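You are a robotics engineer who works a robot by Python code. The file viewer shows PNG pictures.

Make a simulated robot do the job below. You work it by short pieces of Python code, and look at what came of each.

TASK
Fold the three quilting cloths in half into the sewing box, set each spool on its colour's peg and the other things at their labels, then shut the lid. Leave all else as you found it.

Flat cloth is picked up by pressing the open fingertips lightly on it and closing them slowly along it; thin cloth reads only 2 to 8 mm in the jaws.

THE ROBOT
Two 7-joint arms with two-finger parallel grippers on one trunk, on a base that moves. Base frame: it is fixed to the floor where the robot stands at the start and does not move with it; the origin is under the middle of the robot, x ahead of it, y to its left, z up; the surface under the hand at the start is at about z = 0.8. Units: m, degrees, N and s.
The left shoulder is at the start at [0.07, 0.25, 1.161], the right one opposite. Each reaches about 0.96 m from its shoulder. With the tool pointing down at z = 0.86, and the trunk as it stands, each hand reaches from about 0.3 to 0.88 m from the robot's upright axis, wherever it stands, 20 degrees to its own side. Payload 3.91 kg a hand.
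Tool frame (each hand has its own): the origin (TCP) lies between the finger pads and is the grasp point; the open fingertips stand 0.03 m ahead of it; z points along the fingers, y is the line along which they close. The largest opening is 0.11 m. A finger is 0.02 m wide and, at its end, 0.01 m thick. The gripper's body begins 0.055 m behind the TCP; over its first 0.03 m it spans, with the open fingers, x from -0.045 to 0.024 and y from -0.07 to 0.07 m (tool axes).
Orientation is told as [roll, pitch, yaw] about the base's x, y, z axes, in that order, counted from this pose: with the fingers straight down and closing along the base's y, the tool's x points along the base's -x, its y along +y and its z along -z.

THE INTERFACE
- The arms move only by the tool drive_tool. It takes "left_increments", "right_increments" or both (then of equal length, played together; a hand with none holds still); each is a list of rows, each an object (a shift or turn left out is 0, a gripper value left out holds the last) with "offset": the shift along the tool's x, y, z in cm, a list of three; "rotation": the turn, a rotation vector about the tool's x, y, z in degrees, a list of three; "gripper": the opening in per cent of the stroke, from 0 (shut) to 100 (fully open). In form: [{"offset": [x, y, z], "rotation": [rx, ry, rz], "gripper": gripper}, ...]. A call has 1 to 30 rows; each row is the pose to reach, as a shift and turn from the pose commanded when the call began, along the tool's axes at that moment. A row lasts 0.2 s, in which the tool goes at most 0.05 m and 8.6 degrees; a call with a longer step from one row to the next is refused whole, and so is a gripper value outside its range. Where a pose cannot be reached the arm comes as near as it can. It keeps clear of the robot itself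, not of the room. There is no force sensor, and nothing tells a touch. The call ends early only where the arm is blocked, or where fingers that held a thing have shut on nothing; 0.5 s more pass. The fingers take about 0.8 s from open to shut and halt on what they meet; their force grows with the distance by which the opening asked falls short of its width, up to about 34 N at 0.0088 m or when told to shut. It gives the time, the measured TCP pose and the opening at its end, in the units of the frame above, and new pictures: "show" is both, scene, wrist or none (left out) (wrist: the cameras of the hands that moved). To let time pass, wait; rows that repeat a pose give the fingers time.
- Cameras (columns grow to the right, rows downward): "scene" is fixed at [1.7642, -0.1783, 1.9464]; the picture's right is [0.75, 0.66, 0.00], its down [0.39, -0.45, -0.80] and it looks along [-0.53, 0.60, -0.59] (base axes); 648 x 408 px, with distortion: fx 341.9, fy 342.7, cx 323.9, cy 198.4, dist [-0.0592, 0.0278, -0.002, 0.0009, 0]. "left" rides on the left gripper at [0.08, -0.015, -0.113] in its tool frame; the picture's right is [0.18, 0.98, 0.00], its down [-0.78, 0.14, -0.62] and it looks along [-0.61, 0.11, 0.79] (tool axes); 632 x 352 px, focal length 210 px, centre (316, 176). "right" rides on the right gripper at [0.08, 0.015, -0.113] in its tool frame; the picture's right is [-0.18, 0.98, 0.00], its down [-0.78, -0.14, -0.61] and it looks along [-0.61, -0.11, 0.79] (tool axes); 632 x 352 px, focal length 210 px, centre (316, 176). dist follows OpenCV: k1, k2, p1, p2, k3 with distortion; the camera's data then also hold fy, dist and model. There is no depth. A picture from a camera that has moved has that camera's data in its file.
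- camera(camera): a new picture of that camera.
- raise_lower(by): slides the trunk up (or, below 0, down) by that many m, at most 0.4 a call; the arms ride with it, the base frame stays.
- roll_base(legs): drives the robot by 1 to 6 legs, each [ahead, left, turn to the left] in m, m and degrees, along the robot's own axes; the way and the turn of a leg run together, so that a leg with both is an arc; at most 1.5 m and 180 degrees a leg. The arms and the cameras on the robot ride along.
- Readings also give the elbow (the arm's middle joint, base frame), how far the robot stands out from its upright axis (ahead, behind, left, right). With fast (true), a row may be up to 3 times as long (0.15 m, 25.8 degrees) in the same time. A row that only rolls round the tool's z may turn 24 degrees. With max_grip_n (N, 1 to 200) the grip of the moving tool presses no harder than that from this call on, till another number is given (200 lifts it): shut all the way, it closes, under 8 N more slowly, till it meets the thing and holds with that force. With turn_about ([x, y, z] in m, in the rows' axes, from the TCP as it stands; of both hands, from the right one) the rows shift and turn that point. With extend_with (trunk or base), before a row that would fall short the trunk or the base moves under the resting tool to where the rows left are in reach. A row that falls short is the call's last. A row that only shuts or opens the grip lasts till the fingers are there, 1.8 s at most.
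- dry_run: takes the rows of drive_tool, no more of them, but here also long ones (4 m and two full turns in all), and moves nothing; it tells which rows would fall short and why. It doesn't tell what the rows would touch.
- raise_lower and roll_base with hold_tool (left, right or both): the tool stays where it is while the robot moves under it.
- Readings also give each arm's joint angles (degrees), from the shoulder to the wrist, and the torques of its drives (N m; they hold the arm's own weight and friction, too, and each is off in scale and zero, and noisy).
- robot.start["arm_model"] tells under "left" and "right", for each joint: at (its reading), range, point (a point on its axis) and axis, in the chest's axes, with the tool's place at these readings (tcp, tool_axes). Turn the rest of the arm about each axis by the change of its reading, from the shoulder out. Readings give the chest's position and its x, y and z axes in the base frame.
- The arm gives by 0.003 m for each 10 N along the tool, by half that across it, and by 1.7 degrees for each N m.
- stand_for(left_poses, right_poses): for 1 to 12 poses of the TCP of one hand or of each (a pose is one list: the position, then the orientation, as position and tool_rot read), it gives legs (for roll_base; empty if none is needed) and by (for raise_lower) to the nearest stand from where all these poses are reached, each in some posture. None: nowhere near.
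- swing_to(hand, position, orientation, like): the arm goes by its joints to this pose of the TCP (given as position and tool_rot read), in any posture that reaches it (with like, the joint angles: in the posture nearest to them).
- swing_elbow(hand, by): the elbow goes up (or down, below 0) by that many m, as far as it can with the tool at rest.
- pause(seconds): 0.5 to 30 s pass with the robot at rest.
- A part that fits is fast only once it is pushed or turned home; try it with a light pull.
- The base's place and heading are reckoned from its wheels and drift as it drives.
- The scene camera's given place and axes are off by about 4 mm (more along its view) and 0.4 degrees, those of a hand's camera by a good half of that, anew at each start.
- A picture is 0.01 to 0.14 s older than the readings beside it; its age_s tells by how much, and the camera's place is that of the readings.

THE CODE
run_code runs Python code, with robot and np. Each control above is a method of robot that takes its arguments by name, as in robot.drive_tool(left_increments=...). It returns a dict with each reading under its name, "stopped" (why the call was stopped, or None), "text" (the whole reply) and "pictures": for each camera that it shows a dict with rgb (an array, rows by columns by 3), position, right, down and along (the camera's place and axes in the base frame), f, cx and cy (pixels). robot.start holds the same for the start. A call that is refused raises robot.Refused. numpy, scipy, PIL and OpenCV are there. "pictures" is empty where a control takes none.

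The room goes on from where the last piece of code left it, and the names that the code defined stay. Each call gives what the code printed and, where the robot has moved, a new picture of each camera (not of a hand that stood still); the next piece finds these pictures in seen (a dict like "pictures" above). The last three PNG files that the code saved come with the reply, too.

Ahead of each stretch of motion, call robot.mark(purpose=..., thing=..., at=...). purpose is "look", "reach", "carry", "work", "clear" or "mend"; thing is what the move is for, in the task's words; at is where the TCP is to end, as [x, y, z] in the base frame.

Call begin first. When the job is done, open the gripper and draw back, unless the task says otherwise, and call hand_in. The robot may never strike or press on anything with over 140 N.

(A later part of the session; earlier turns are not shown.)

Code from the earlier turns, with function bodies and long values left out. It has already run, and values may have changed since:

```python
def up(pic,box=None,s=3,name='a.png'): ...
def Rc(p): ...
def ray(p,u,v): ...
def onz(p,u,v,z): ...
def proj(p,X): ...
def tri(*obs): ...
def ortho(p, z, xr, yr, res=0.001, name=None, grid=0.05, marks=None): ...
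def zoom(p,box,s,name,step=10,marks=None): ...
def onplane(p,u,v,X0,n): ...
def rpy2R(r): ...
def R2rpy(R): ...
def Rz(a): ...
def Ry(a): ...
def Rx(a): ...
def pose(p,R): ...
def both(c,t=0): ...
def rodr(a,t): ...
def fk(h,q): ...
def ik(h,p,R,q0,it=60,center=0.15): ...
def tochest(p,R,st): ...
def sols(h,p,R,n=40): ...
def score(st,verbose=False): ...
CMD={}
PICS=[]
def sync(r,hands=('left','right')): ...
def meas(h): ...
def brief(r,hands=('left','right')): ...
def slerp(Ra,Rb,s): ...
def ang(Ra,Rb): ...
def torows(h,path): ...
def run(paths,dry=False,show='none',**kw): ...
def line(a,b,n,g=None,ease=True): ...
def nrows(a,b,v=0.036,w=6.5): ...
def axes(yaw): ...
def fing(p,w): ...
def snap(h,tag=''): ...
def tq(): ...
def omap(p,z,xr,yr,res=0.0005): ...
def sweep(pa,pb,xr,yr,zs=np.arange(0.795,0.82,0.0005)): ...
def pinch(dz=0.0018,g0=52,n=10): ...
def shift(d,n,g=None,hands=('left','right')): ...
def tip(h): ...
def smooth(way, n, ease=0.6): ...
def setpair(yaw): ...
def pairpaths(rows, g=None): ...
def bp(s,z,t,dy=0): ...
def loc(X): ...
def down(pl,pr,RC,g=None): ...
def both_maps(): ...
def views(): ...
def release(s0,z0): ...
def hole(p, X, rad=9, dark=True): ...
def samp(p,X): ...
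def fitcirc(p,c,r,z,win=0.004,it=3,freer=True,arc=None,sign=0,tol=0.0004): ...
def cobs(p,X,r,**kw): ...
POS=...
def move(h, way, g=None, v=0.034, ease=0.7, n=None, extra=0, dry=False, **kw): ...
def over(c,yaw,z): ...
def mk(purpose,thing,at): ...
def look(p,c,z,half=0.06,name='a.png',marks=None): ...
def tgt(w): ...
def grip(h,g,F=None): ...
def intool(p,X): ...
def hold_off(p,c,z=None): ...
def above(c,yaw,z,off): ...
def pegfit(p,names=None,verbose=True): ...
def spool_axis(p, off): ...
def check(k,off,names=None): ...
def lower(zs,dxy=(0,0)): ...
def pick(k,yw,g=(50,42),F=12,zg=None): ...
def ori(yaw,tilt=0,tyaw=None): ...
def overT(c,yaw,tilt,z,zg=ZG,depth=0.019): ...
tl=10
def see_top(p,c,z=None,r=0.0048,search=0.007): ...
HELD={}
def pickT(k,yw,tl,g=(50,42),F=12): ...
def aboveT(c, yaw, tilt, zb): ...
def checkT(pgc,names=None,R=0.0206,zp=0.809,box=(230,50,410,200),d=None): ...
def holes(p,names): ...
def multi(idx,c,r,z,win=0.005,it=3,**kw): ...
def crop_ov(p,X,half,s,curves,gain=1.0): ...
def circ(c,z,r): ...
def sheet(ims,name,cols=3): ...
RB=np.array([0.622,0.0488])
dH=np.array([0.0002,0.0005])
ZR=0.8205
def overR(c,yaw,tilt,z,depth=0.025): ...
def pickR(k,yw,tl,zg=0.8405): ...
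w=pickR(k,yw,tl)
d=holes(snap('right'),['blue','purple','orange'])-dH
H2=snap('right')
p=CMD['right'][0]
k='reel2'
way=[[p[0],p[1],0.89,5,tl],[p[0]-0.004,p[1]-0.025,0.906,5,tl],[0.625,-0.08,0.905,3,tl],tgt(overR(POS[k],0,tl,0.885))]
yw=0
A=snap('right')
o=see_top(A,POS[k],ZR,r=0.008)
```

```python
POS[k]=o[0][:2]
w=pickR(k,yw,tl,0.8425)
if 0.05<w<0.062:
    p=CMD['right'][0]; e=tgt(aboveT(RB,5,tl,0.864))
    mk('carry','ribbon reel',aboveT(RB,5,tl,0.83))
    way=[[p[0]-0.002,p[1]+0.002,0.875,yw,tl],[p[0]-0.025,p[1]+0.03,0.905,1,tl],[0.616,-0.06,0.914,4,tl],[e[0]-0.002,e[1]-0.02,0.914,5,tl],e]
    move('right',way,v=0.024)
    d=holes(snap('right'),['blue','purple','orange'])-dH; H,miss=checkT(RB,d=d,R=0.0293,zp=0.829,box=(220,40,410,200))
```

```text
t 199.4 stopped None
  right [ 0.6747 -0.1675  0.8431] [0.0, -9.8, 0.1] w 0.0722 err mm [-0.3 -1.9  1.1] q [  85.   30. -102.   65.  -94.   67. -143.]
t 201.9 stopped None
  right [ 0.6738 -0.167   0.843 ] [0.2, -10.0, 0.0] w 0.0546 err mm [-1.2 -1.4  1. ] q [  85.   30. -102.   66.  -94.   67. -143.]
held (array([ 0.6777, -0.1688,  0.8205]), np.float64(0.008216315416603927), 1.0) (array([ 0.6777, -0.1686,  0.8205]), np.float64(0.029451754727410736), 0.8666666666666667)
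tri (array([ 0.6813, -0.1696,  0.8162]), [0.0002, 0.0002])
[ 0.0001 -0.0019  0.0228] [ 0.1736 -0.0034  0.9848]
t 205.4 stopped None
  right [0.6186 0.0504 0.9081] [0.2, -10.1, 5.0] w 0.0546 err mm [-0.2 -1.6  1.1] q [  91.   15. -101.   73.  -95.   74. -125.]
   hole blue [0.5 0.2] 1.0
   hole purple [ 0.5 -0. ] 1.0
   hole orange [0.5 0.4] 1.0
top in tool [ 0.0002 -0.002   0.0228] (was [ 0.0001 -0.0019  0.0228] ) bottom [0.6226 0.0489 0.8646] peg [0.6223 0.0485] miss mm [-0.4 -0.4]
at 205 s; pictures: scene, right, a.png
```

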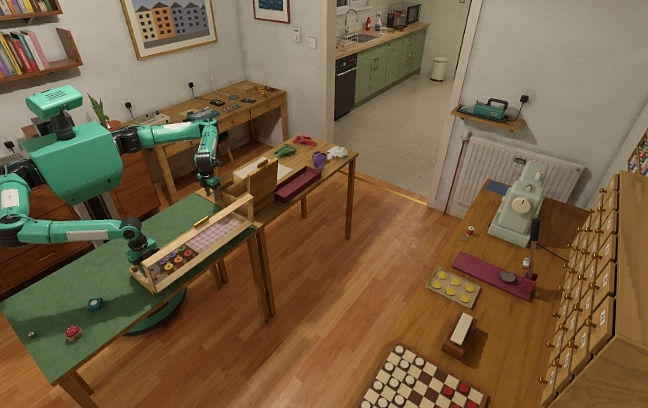

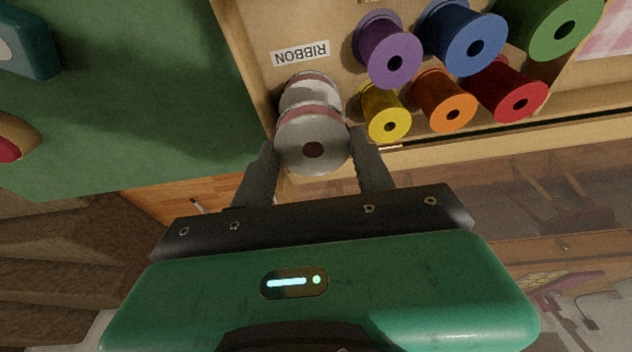

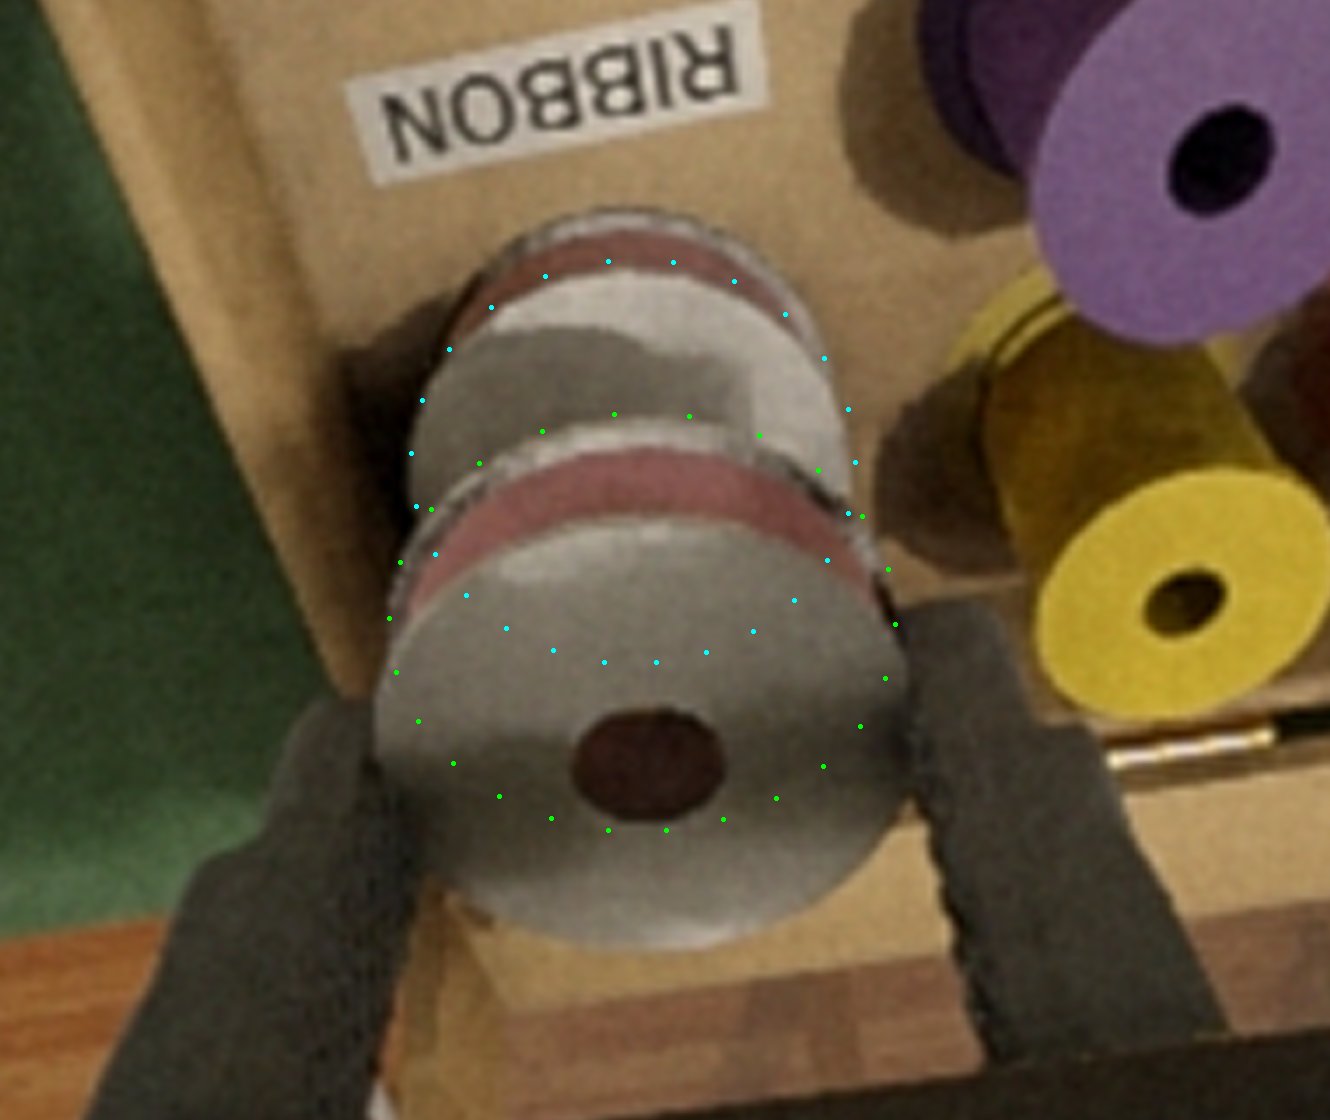

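```python
lower([0.902,0.897,0.892,0.887,0.882,0.877,0.8745],(-0.0006,-0.0002))
d=holes(snap('right'),['blue','purple','orange'])-dH; H,miss=checkT(RB,d=d,R=0.0033,zp=0.850,box=(220,40,410,200))
RP=[p for p in PICS if p['hand']=='right']
# tape and its recess
ortho(RP[45],0.8215,(0.50,0.60),(-0.24,-0.12),0.00015,'b.png',grid=0.01)
ortho(RP[27],0.826,(0.47,0.57),(0.02,0.24),0.00017,'c.png',grid=0.01)
```

```text
t 207.3 stopped None
  right [0.618  0.0498 0.8754] [0.0, -10.0, 5.0] w 0.0544 err mm [-0.2 -2.   0.9] q [  88.   14. -102.   72.  -96.   72. -125.]
   hole blue [0.3 0.1] 1.0
   hole purple [ 0.3 -0.2] 1.0
   hole orange [0.5 0.4] 1.0
top in tool [ 0.0005 -0.0018  0.0227] (was [ 0.0001 -0.0019  0.0228] ) bottom [0.6216 0.0483 0.8319] peg [0.6222 0.0484] miss mm [0.6 0.1]
at 207 s; pictures: scene, right, a.png, b.png, c.png
```

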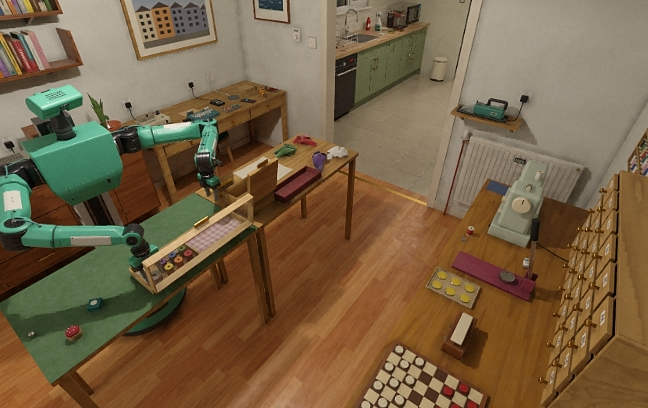

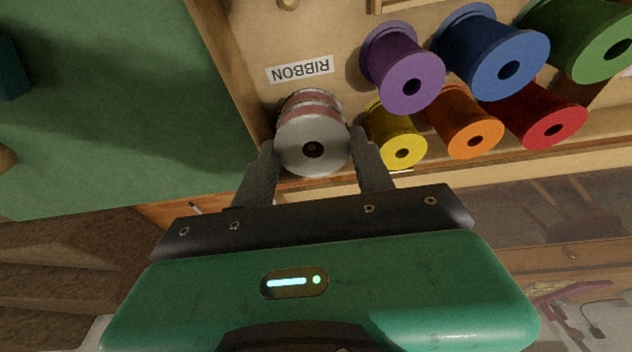

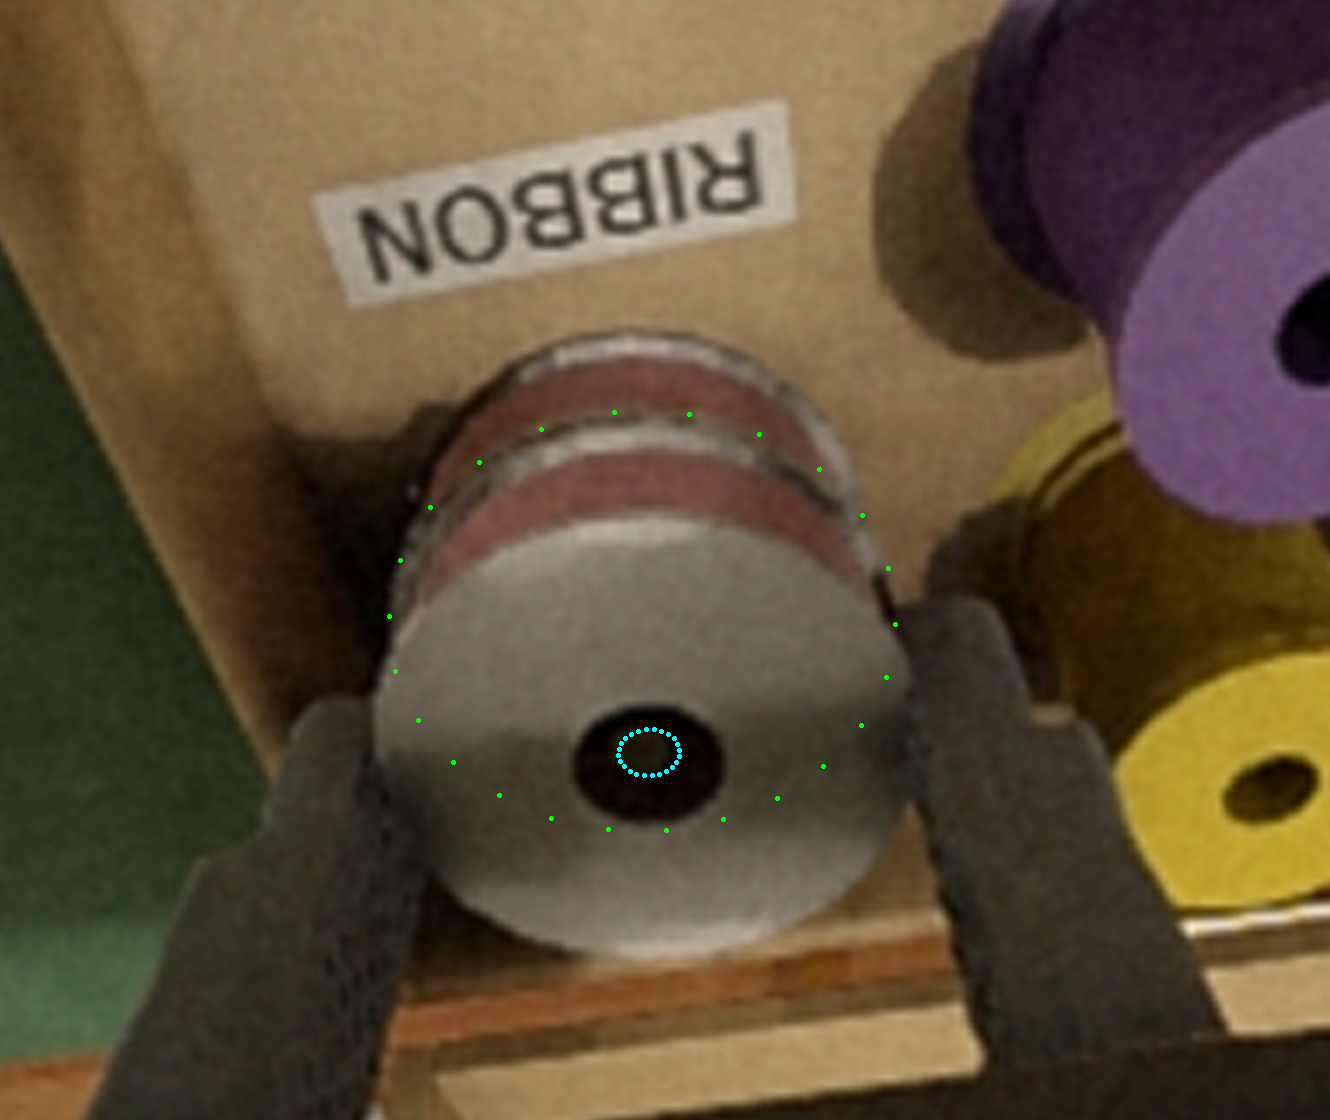

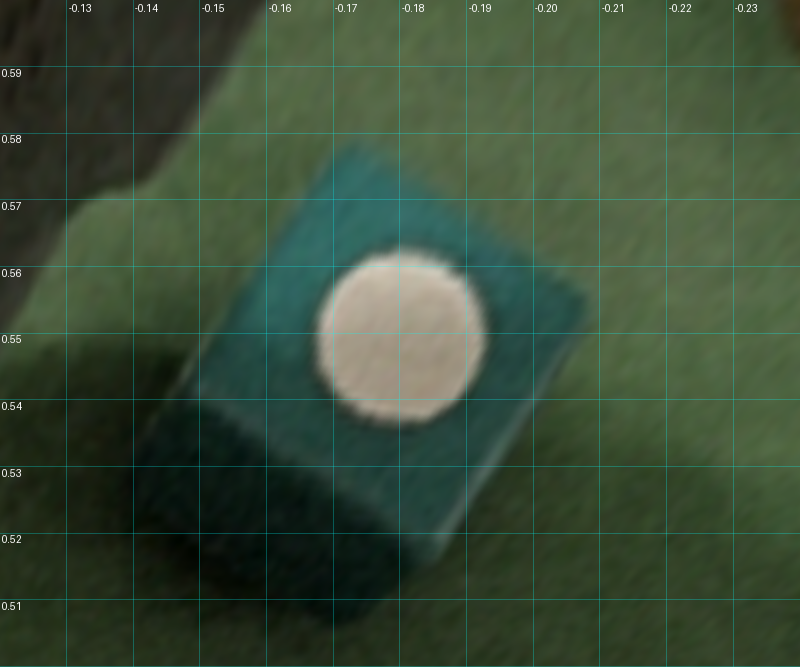

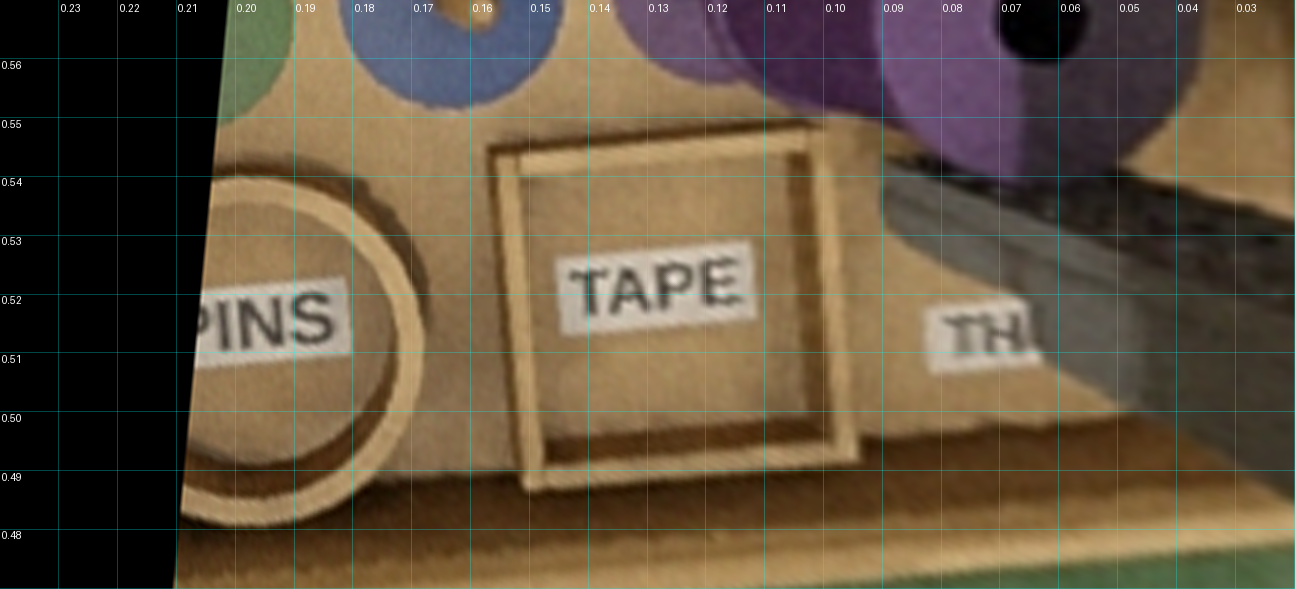

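```python
mk('clear','ribbon reel',list(CMD['right'][0][:2])+[0.905])
grip('right',55)
p=CMD['right'][0]
k='tape'; yw=-32; POS[k]=[0.5485,-0.1795]; ZP=0.8215
mk('reach','tape measure',overT(POS[k],yw,0,0.842))
way=[[p[0],p[1],0.89,5,tl],[p[0]-0.012,p[1]-0.025,0.906,3,9],[0.575,-0.09,0.905,-15,4],tgt(overT(POS[k],yw,0,0.885))]
move('right',way,g=(55,60),v=0.026)
A=snap('right'); o=fitcirc(A,POS[k],0.0124,ZP,sign=-1); print(o); look(A,o[0],ZP,half=0.04,name='c.png')
zoom(RP[27],(205,60,300,145),11,'a.png'); zoom(RP[29],(195,65,300,160),10,'b.png')
```

```text
t 207.9 stopped None
  right [0.6175 0.0513 0.8754] [0.0, -10.0, 5.0] w 0.06 err mm [-0.7 -0.5  0.9] q [  88.   14. -102.   72.  -96.   72. -125.]
t 210.7 stopped None
  right [ 0.549  -0.1781  0.8853] [0.2, -0.3, -32.0] w 0.0664 err mm [-1.4 -2.   0.8] q [  91.   43. -104.   91.  -90.   76. -101.]
(array([ 0.5457, -0.1789,  0.8215]), np.float64(0.012398975924766594), 1.0)
at 211 s; pictures: scene, right, c.png, a.png, b.png
```

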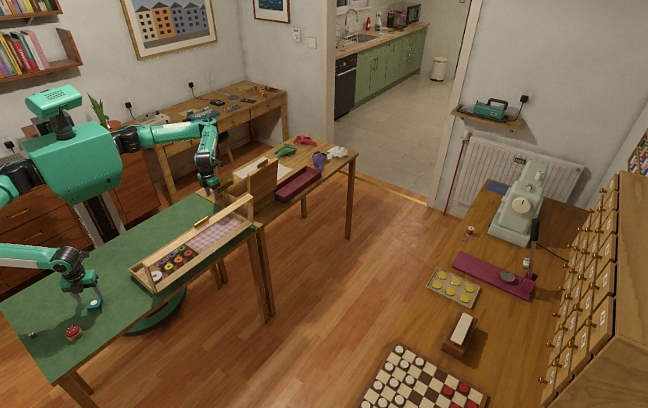

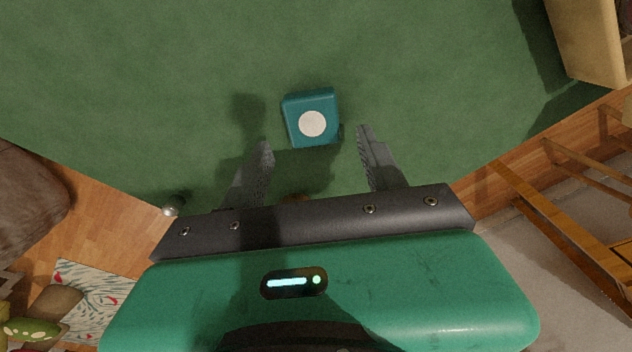

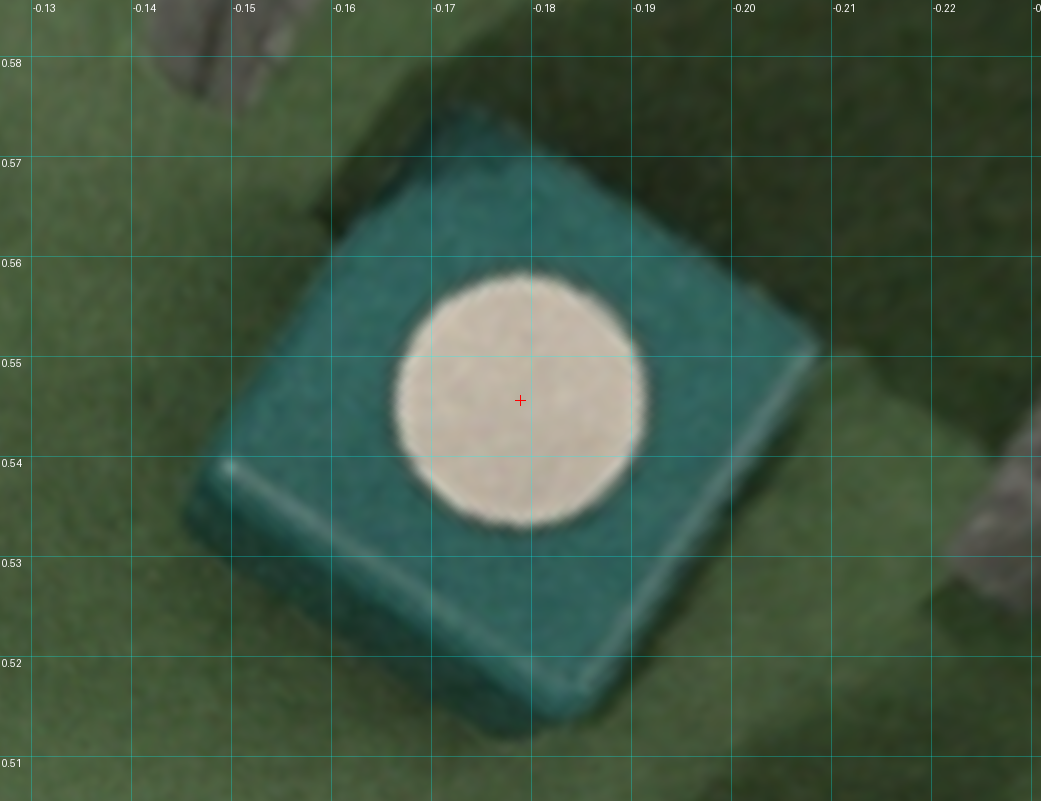

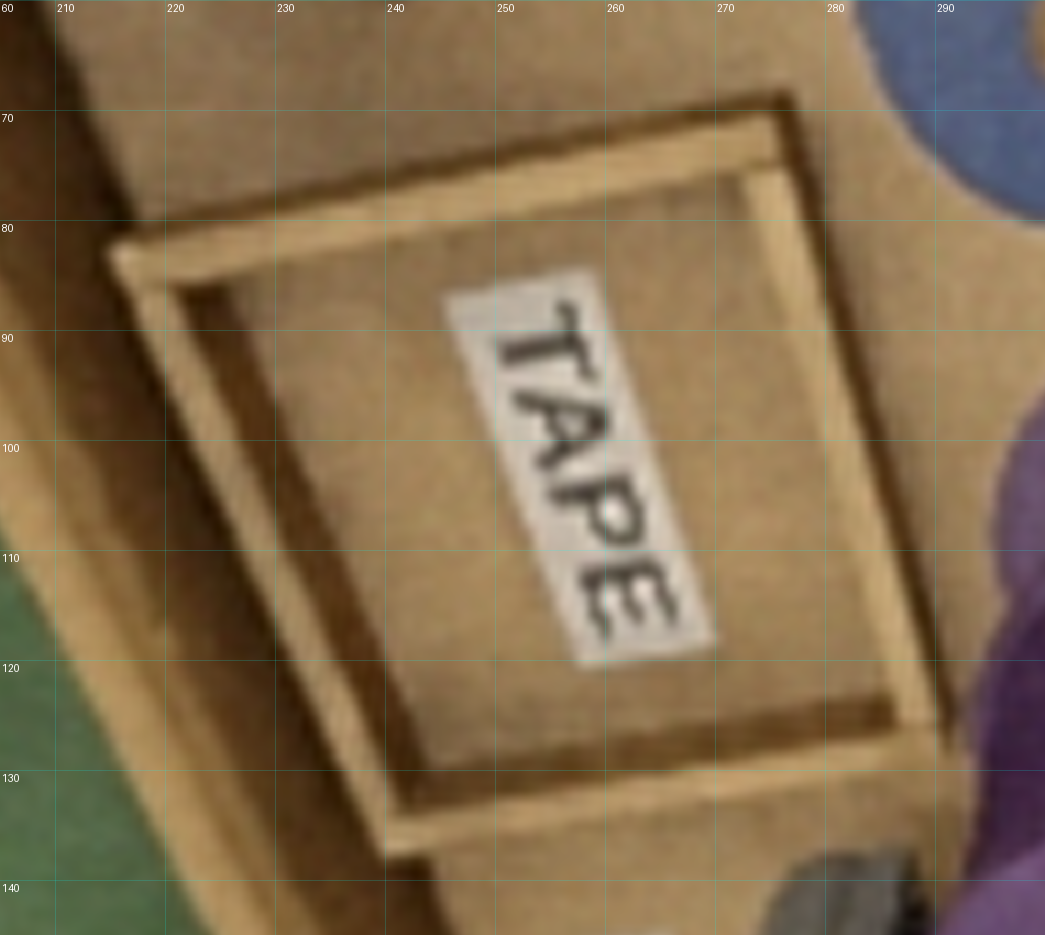

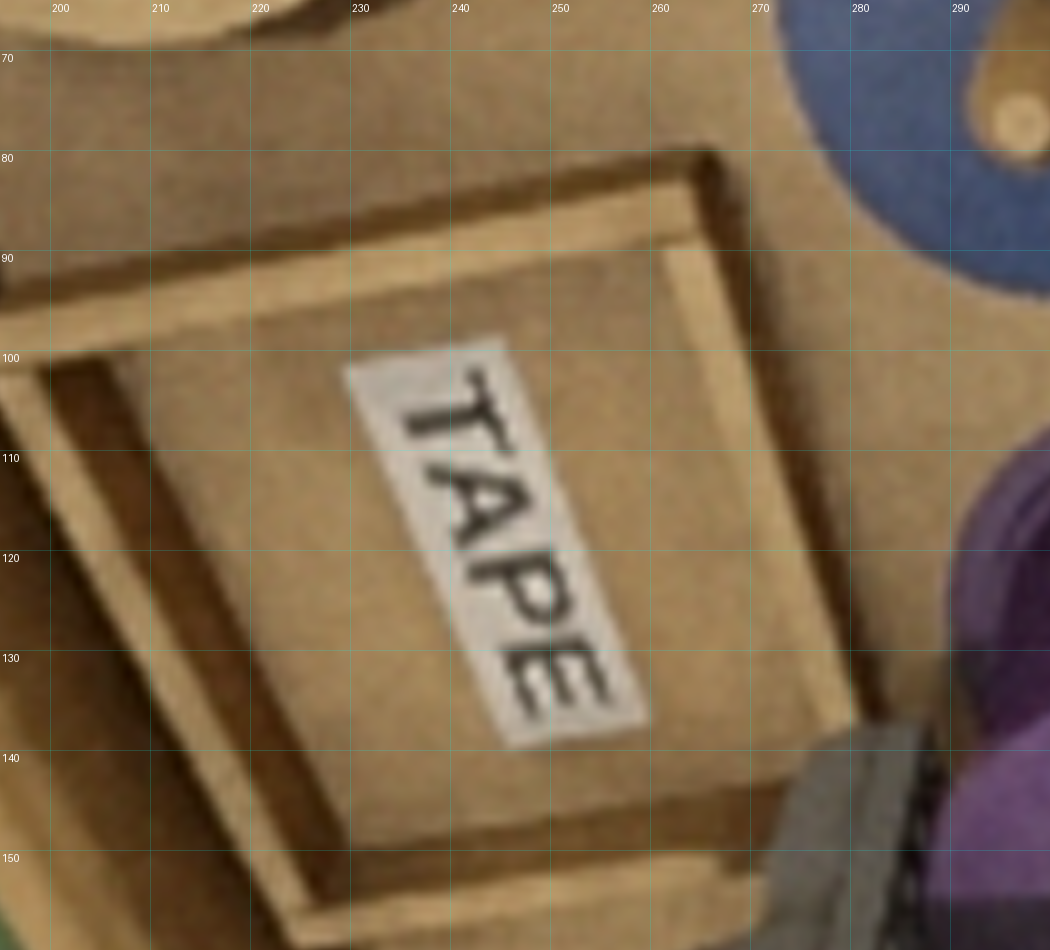

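```python
for a,b in (((220.5,86.2),(198.5,102)),((241.2,134.2),(226,155.5)),((272,75.8),(261.2,89.5))): print(tri((RP[27],)+a,(RP[29],)+b))
print('floor corner',onz(RP[27],244.3,130,0.809),onz(RP[29],229.8,150,0.809))
for z in (0.820,0.822,0.824,0.826): print(z,onz(RP[27],241.2,134.2,z),onz(RP[29],226,155.5,z))
# pins ring
X=multi([24,26,33,34,37,38],[0.5125,0.198],0.0285,0.823,win=0.003,sign=-1)
# box rim from the near wall's inner top edge and the right wall's outer edge
zoom(RP[45],(355,60,440,190),7,'a.png'); 
ortho(RP[37],0.823,(0.46,0.56),(0.14,0.26),0.00012,'b.png',grid=0.01)
ortho(RP[35],0.826,(0.57,0.67),(-0.34,-0.22),0.00012,'c.png',grid=0.01)
```

```text
(array([0.4876, 0.1454, 0.8186]), [0.0004, 0.0004])
(array([0.4912, 0.0946, 0.8181]), [0.0, 0.0])
(array([0.538 , 0.1493, 0.8161]), [0.0004, 0.0004])
floor corner [0.4924 0.0951 0.809 ] [0.492  0.0949 0.809 ]
0.82 [0.492  0.0955 0.82  ] [0.4922 0.0957 0.82  ]
0.822 [0.4929 0.0964 0.822 ] [0.4934 0.0969 0.822 ]
0.824 [0.4937 0.0973 0.824 ] [0.4945 0.0981 0.824 ]
0.826 [0.4946 0.0983 0.826 ] [0.4956 0.0992 0.826 ]
[0.5089 0.1979 0.8226] 0.03 [(24, np.float64(0.03), 0.7), (26, np.float64(0.03), 0.79), (33, np.float64(0.03), 0.87), (34, np.float64(0.0299), 0.7), (37, np.float64(0.03), 0.99), (38, np.float64(0.03), 0.96)] [0.0005, 0.0005, 0.0002, 0.0002, 0.0001, 0.0006]
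at 211 s; pictures: a.png, b.png, c.png
```

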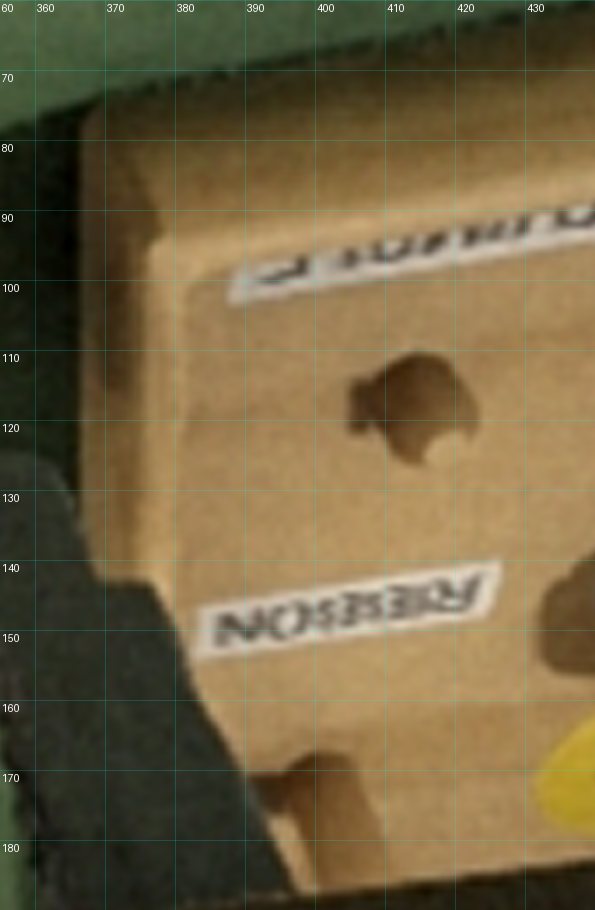

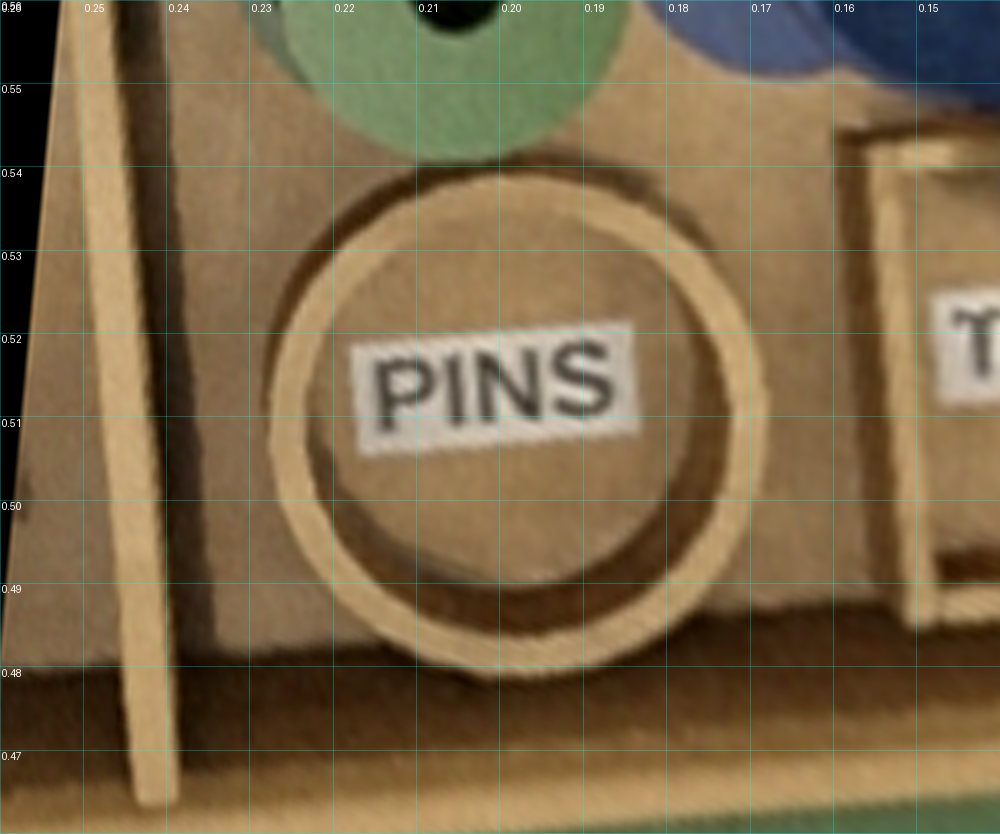

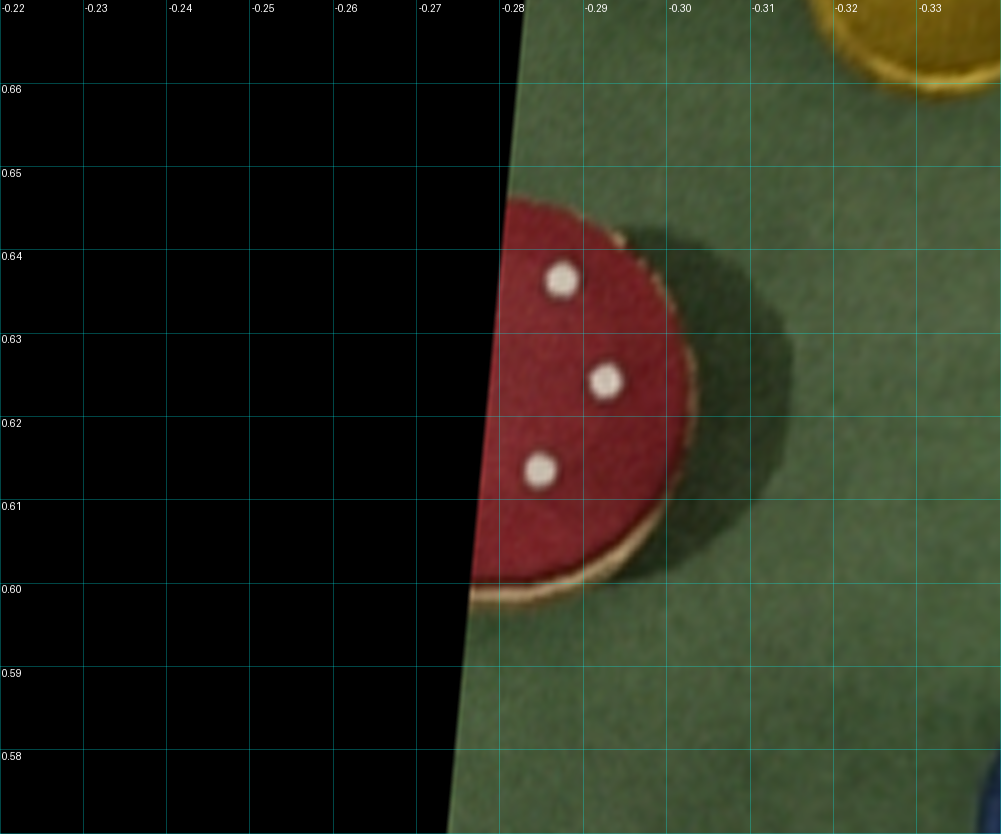

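```python
POS[k]=o[0][:2]; yw=-32.5
move('right',[tgt(overT(POS[k],yw,0,0.8425))],g=(60,52),v=0.012)
r=grip('right',0,12); Cc=snap('right'); o=fitcirc(Cc,POS[k],0.0124,ZP,sign=-1); print(o)
print('tri',tri((A,)+tuple(proj(A,np.r_[POS[k],ZP][None])[0]),(Cc,)+tuple(proj(Cc,o[0][None])[0])))
HELD.update(top=intool(Cc,o[0]),ax=Cc['tR'].T@[0,0,-1.],h=0.022,r=0.022,pic=Cc); print(HELD['top'])
TP=np.array([0.518,0.1205])
if 0.04<r['right_gripper_width']<0.048:
    p=CMD['right'][0]; e=tgt(aboveT(TP,5,0,0.846))
    mk('carry','tape measure',aboveT(TP,5,0,0.81))
    way=[[p[0]-0.001,p[1]+0.002,0.875,yw,0],[p[0]-0.008,p[1]+0.05,0.905,yw+6,0],[0.522,0.03,0.912,-3,0],[e[0],e[1]-0.015,0.907,4.5,0],e]
    move('right',way,v=0.026)
    H=snap('right'); X=H['tp']+H['tR']@HELD['top']; o=fitcirc(H,X,0.0124,X[2],sign=-1); print(o,intool(H,o[0]))
    def square(c,a,yaw,z):
        u,v=axes(yaw); t=np.linspace(-1,1,12)[:,None]; c=np.r_[c[:2],z]
        return np.vstack([c+a*u*s+a*v*t for s in (-1,1)]+[c+a*v*s+a*u*t for s in (-1,1)])
    ortho(H,0.820,(0.47,0.58),(0.05,0.19),0.00012,'a.png',grid=0.01,marks=list(square(o[0],0.0252,5,0.82)))
    ortho(H,o[0][2],(0.47,0.58),(0.05,0.19),0.00012,'b.png',grid=0.01,marks=list(square(o[0],0.0222,5,0.82)))
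```

```text
t 212.2 stopped None
  right [ 0.5468 -0.1771  0.843 ] [0.0, -0.2, -32.5] w 0.0564 err mm [-0.8 -1.6  1. ] q [  87.   42. -105.   89.  -92.   73. -100.]
t 213.4 stopped None
  right [ 0.5472 -0.1772  0.8432] [-0.2, -0.1, -32.5] w 0.0464 err mm [-0.4 -1.7  1.2] q [  87.   42. -105.   89.  -92.   73. -100.]
(array([ 0.5465, -0.1797,  0.8215]), np.float64(0.012444278040290194), 1.0)
tri (array([ 0.5434, -0.1766,  0.8286]), [0.0, 0.0])
[-0.0007 -0.0024  0.0217]
t 216.7 stopped None
  right [0.517  0.1229 0.8905] [0.1, -0.3, 4.8] w 0.0464 err mm [-0.9 -1.4  1.3] q [  90.    9. -101.   81.  -89.   78. -113.]
(array([0.5186, 0.1205, 0.8688]), np.float64(0.012364718342122027), 1.0) [-0.0012 -0.0026  0.0217]
at 217 s; pictures: scene, right, a.png, b.png
```

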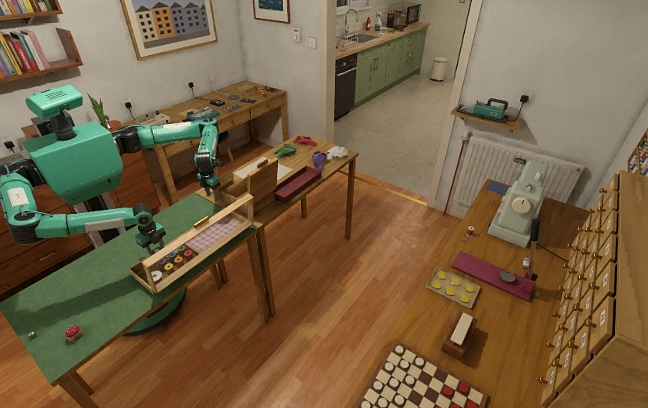

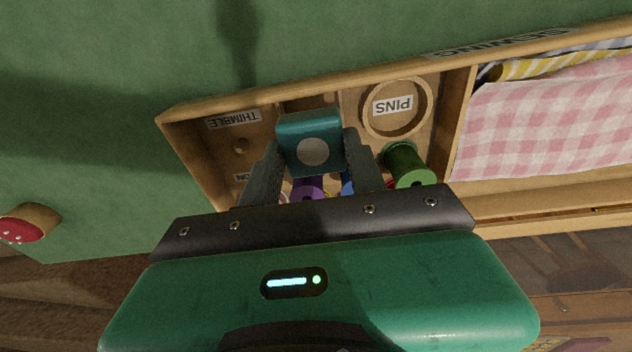

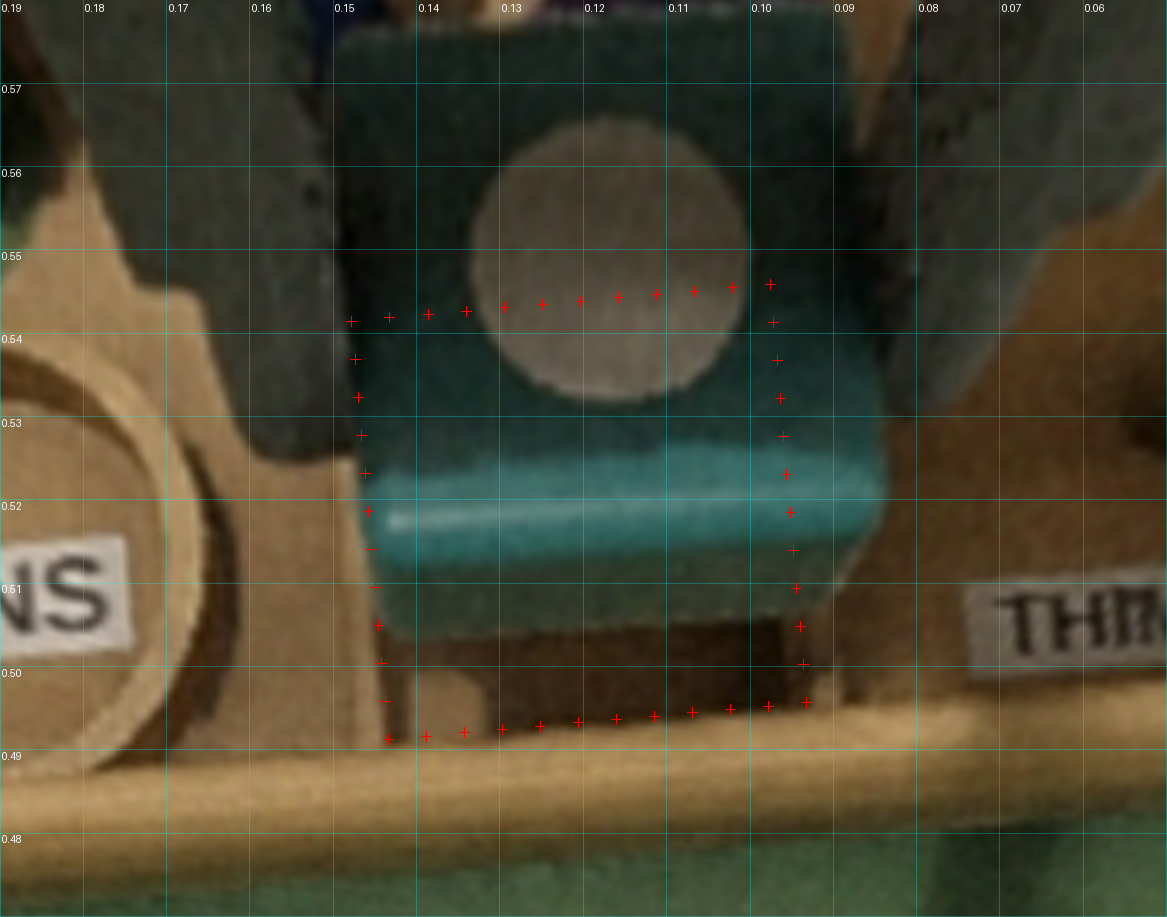

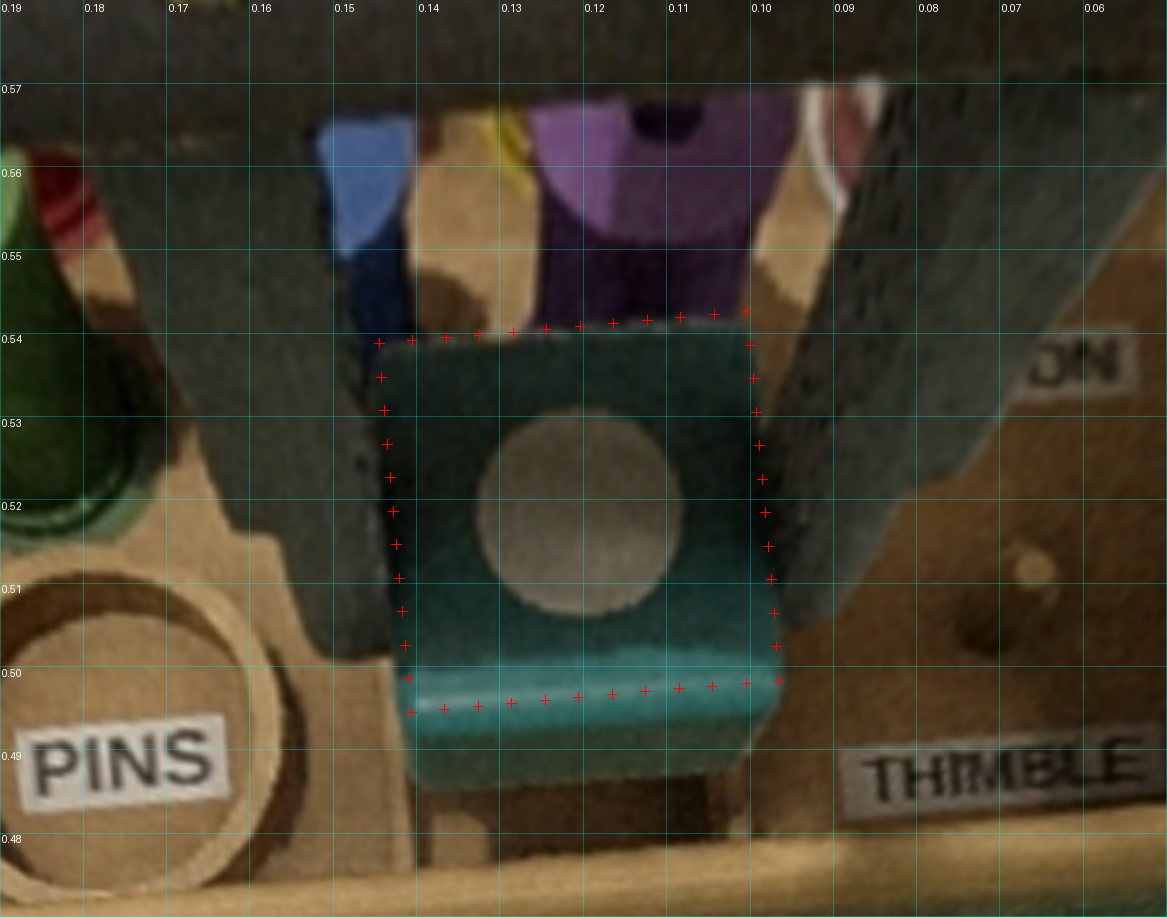

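```python
for p in (RP[27],RP[29],RP[37],H): print(fitcirc(p,[0.510,0.197],0.030,0.8225,win=0.003,freer=False,sign=-1),fitcirc(p,[0.510,0.197],0.0258,0.8225,win=0.002,sign=1))
print('floor near-right corner',onz(RP[27],244.3,130,0.809))
mk_=list(square([0.5153,0.1225],0.0253,5,0.82))
ortho(RP[27],0.820,(0.47,0.56),(0.08,0.23),0.00012,'a.png',grid=0.01,marks=mk_+list(circ([0.5089,0.1979],0.82,0.030)))
Hb=dict(H); Hb['rgb']=np.clip(255*(H['rgb']/180.)**0.7,0,255).astype(np.uint8)
ortho(Hb,0.820,(0.47,0.56),(0.08,0.23),0.00012,'b.png',grid=0.01)
```

```text
(array([0.5091, 0.1975, 0.8225]), 0.03, 0.5777777777777777) (array([0.5093, 0.1977, 0.8225]), np.float64(0.025679932915170713), 0.6)
(array([0.5092, 0.1972, 0.8225]), 0.03, 0.5555555555555556) (array([0.5093, 0.1972, 0.8225]), np.float64(0.02562039747979099), 0.5888888888888889)
(array([0.5089, 0.1978, 0.8225]), 0.03, 0.9888888888888889) (array([0.509 , 0.1978, 0.8225]), np.float64(0.025631654165371137), 0.8666666666666667)
(array([0.5121, 0.1953, 0.8225]), 0.03, 0.7888888888888889) (array([0.5119, 0.1952, 0.8225]), np.float64(0.025757375372777974), 0.9444444444444444)
floor near-right corner [0.4924 0.0951 0.809 ]
at 217 s; pictures: a.png, b.png
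```

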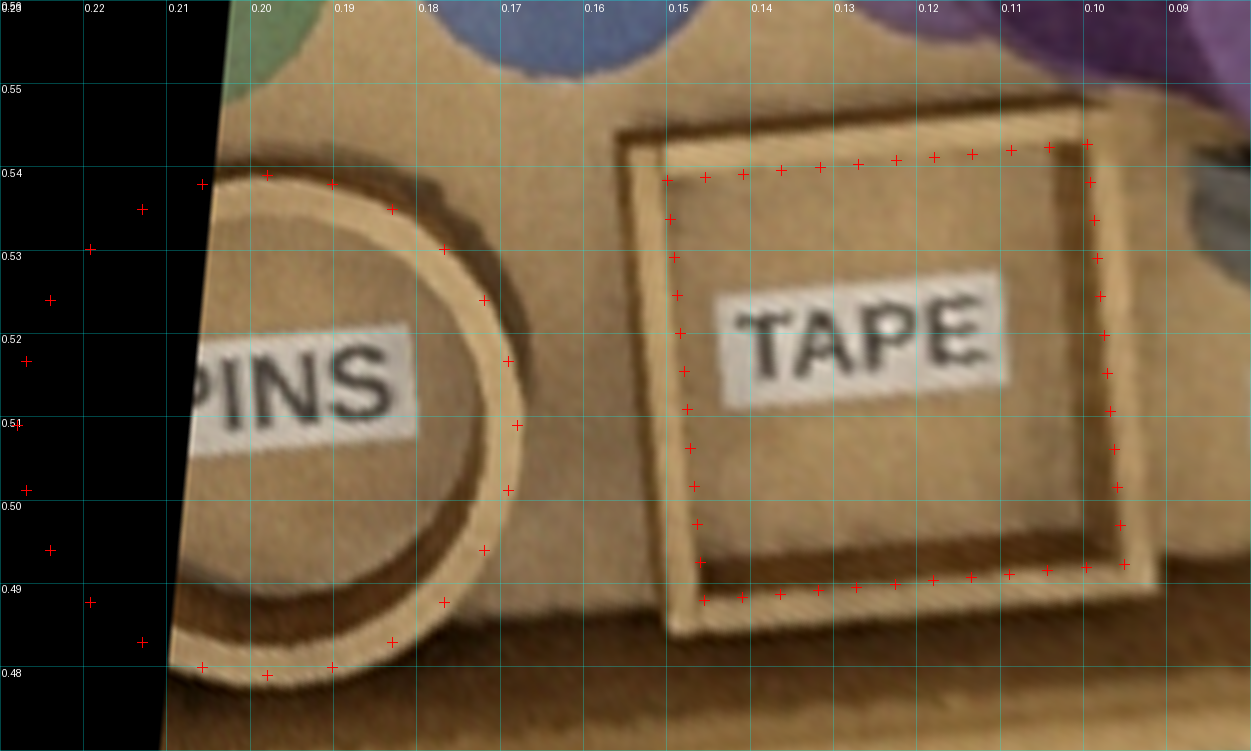

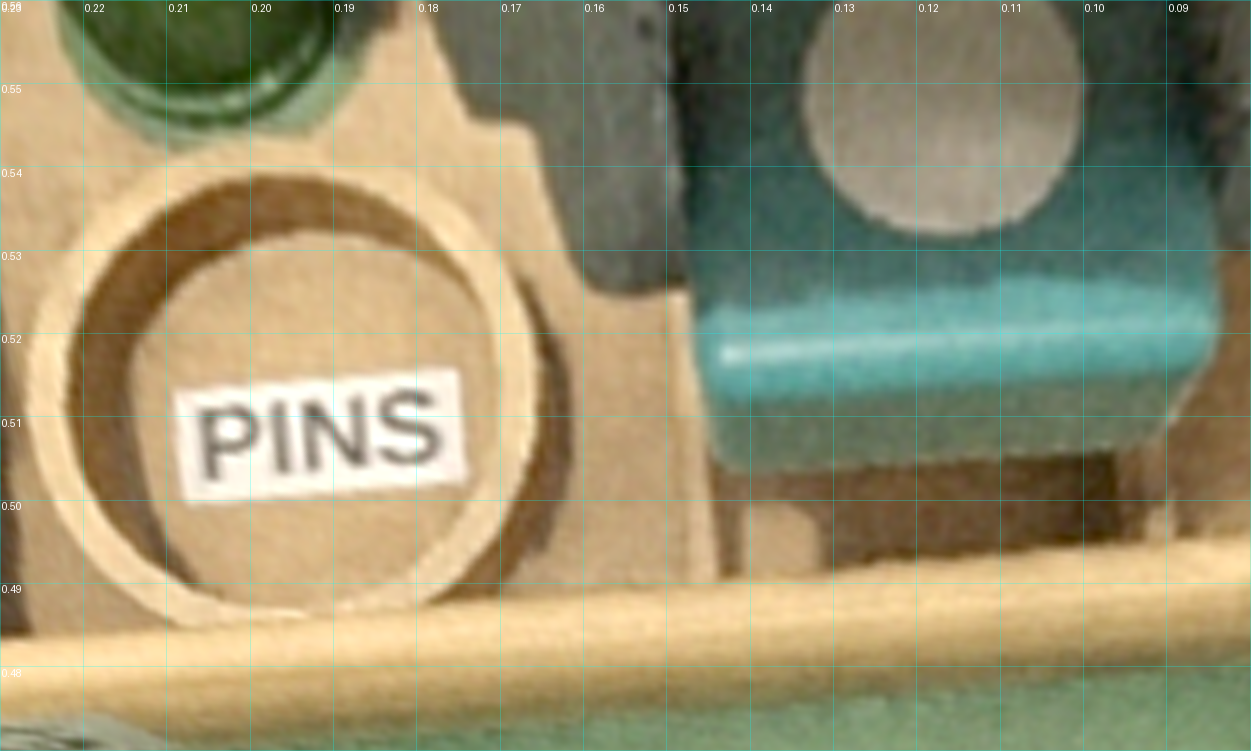

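```python
lower([0.884,0.877,0.871,0.866,0.862,0.858,0.855,0.8525],(-0.0003,0.0))
H=snap('right'); X=H['tp']+H['tR']@HELD['top']; o=fitcirc(H,X,0.0124,X[2],sign=-1); print(o,intool(H,o[0]),fitcirc(H,[0.512,0.195],0.0258,0.8225,win=0.002,sign=1))
Hb=dict(H); Hb['rgb']=np.clip(255*(H['rgb']/180.)**0.7,0,255).astype(np.uint8); zoom(Hb,(220,70,420,200),7,'a.png',step=0)
```

```text
t 218.7 stopped None
  right [0.5185 0.1234 0.8572] [0.1, -0.4, 4.8] w 0.0466 err mm [ 0.9 -0.9  4.7] q [  87.    9. -103.   79.  -91.   76. -114.]
(array([0.5223, 0.1211, 0.8355]), np.float64(0.011673085597056477), 0.8555555555555555) [-0.0034 -0.0026  0.0217] (array([0.5118, 0.1949, 0.8225]), np.float64(0.02573812707164897), 0.9666666666666667)
at 219 s; pictures: scene, right, a.png
```

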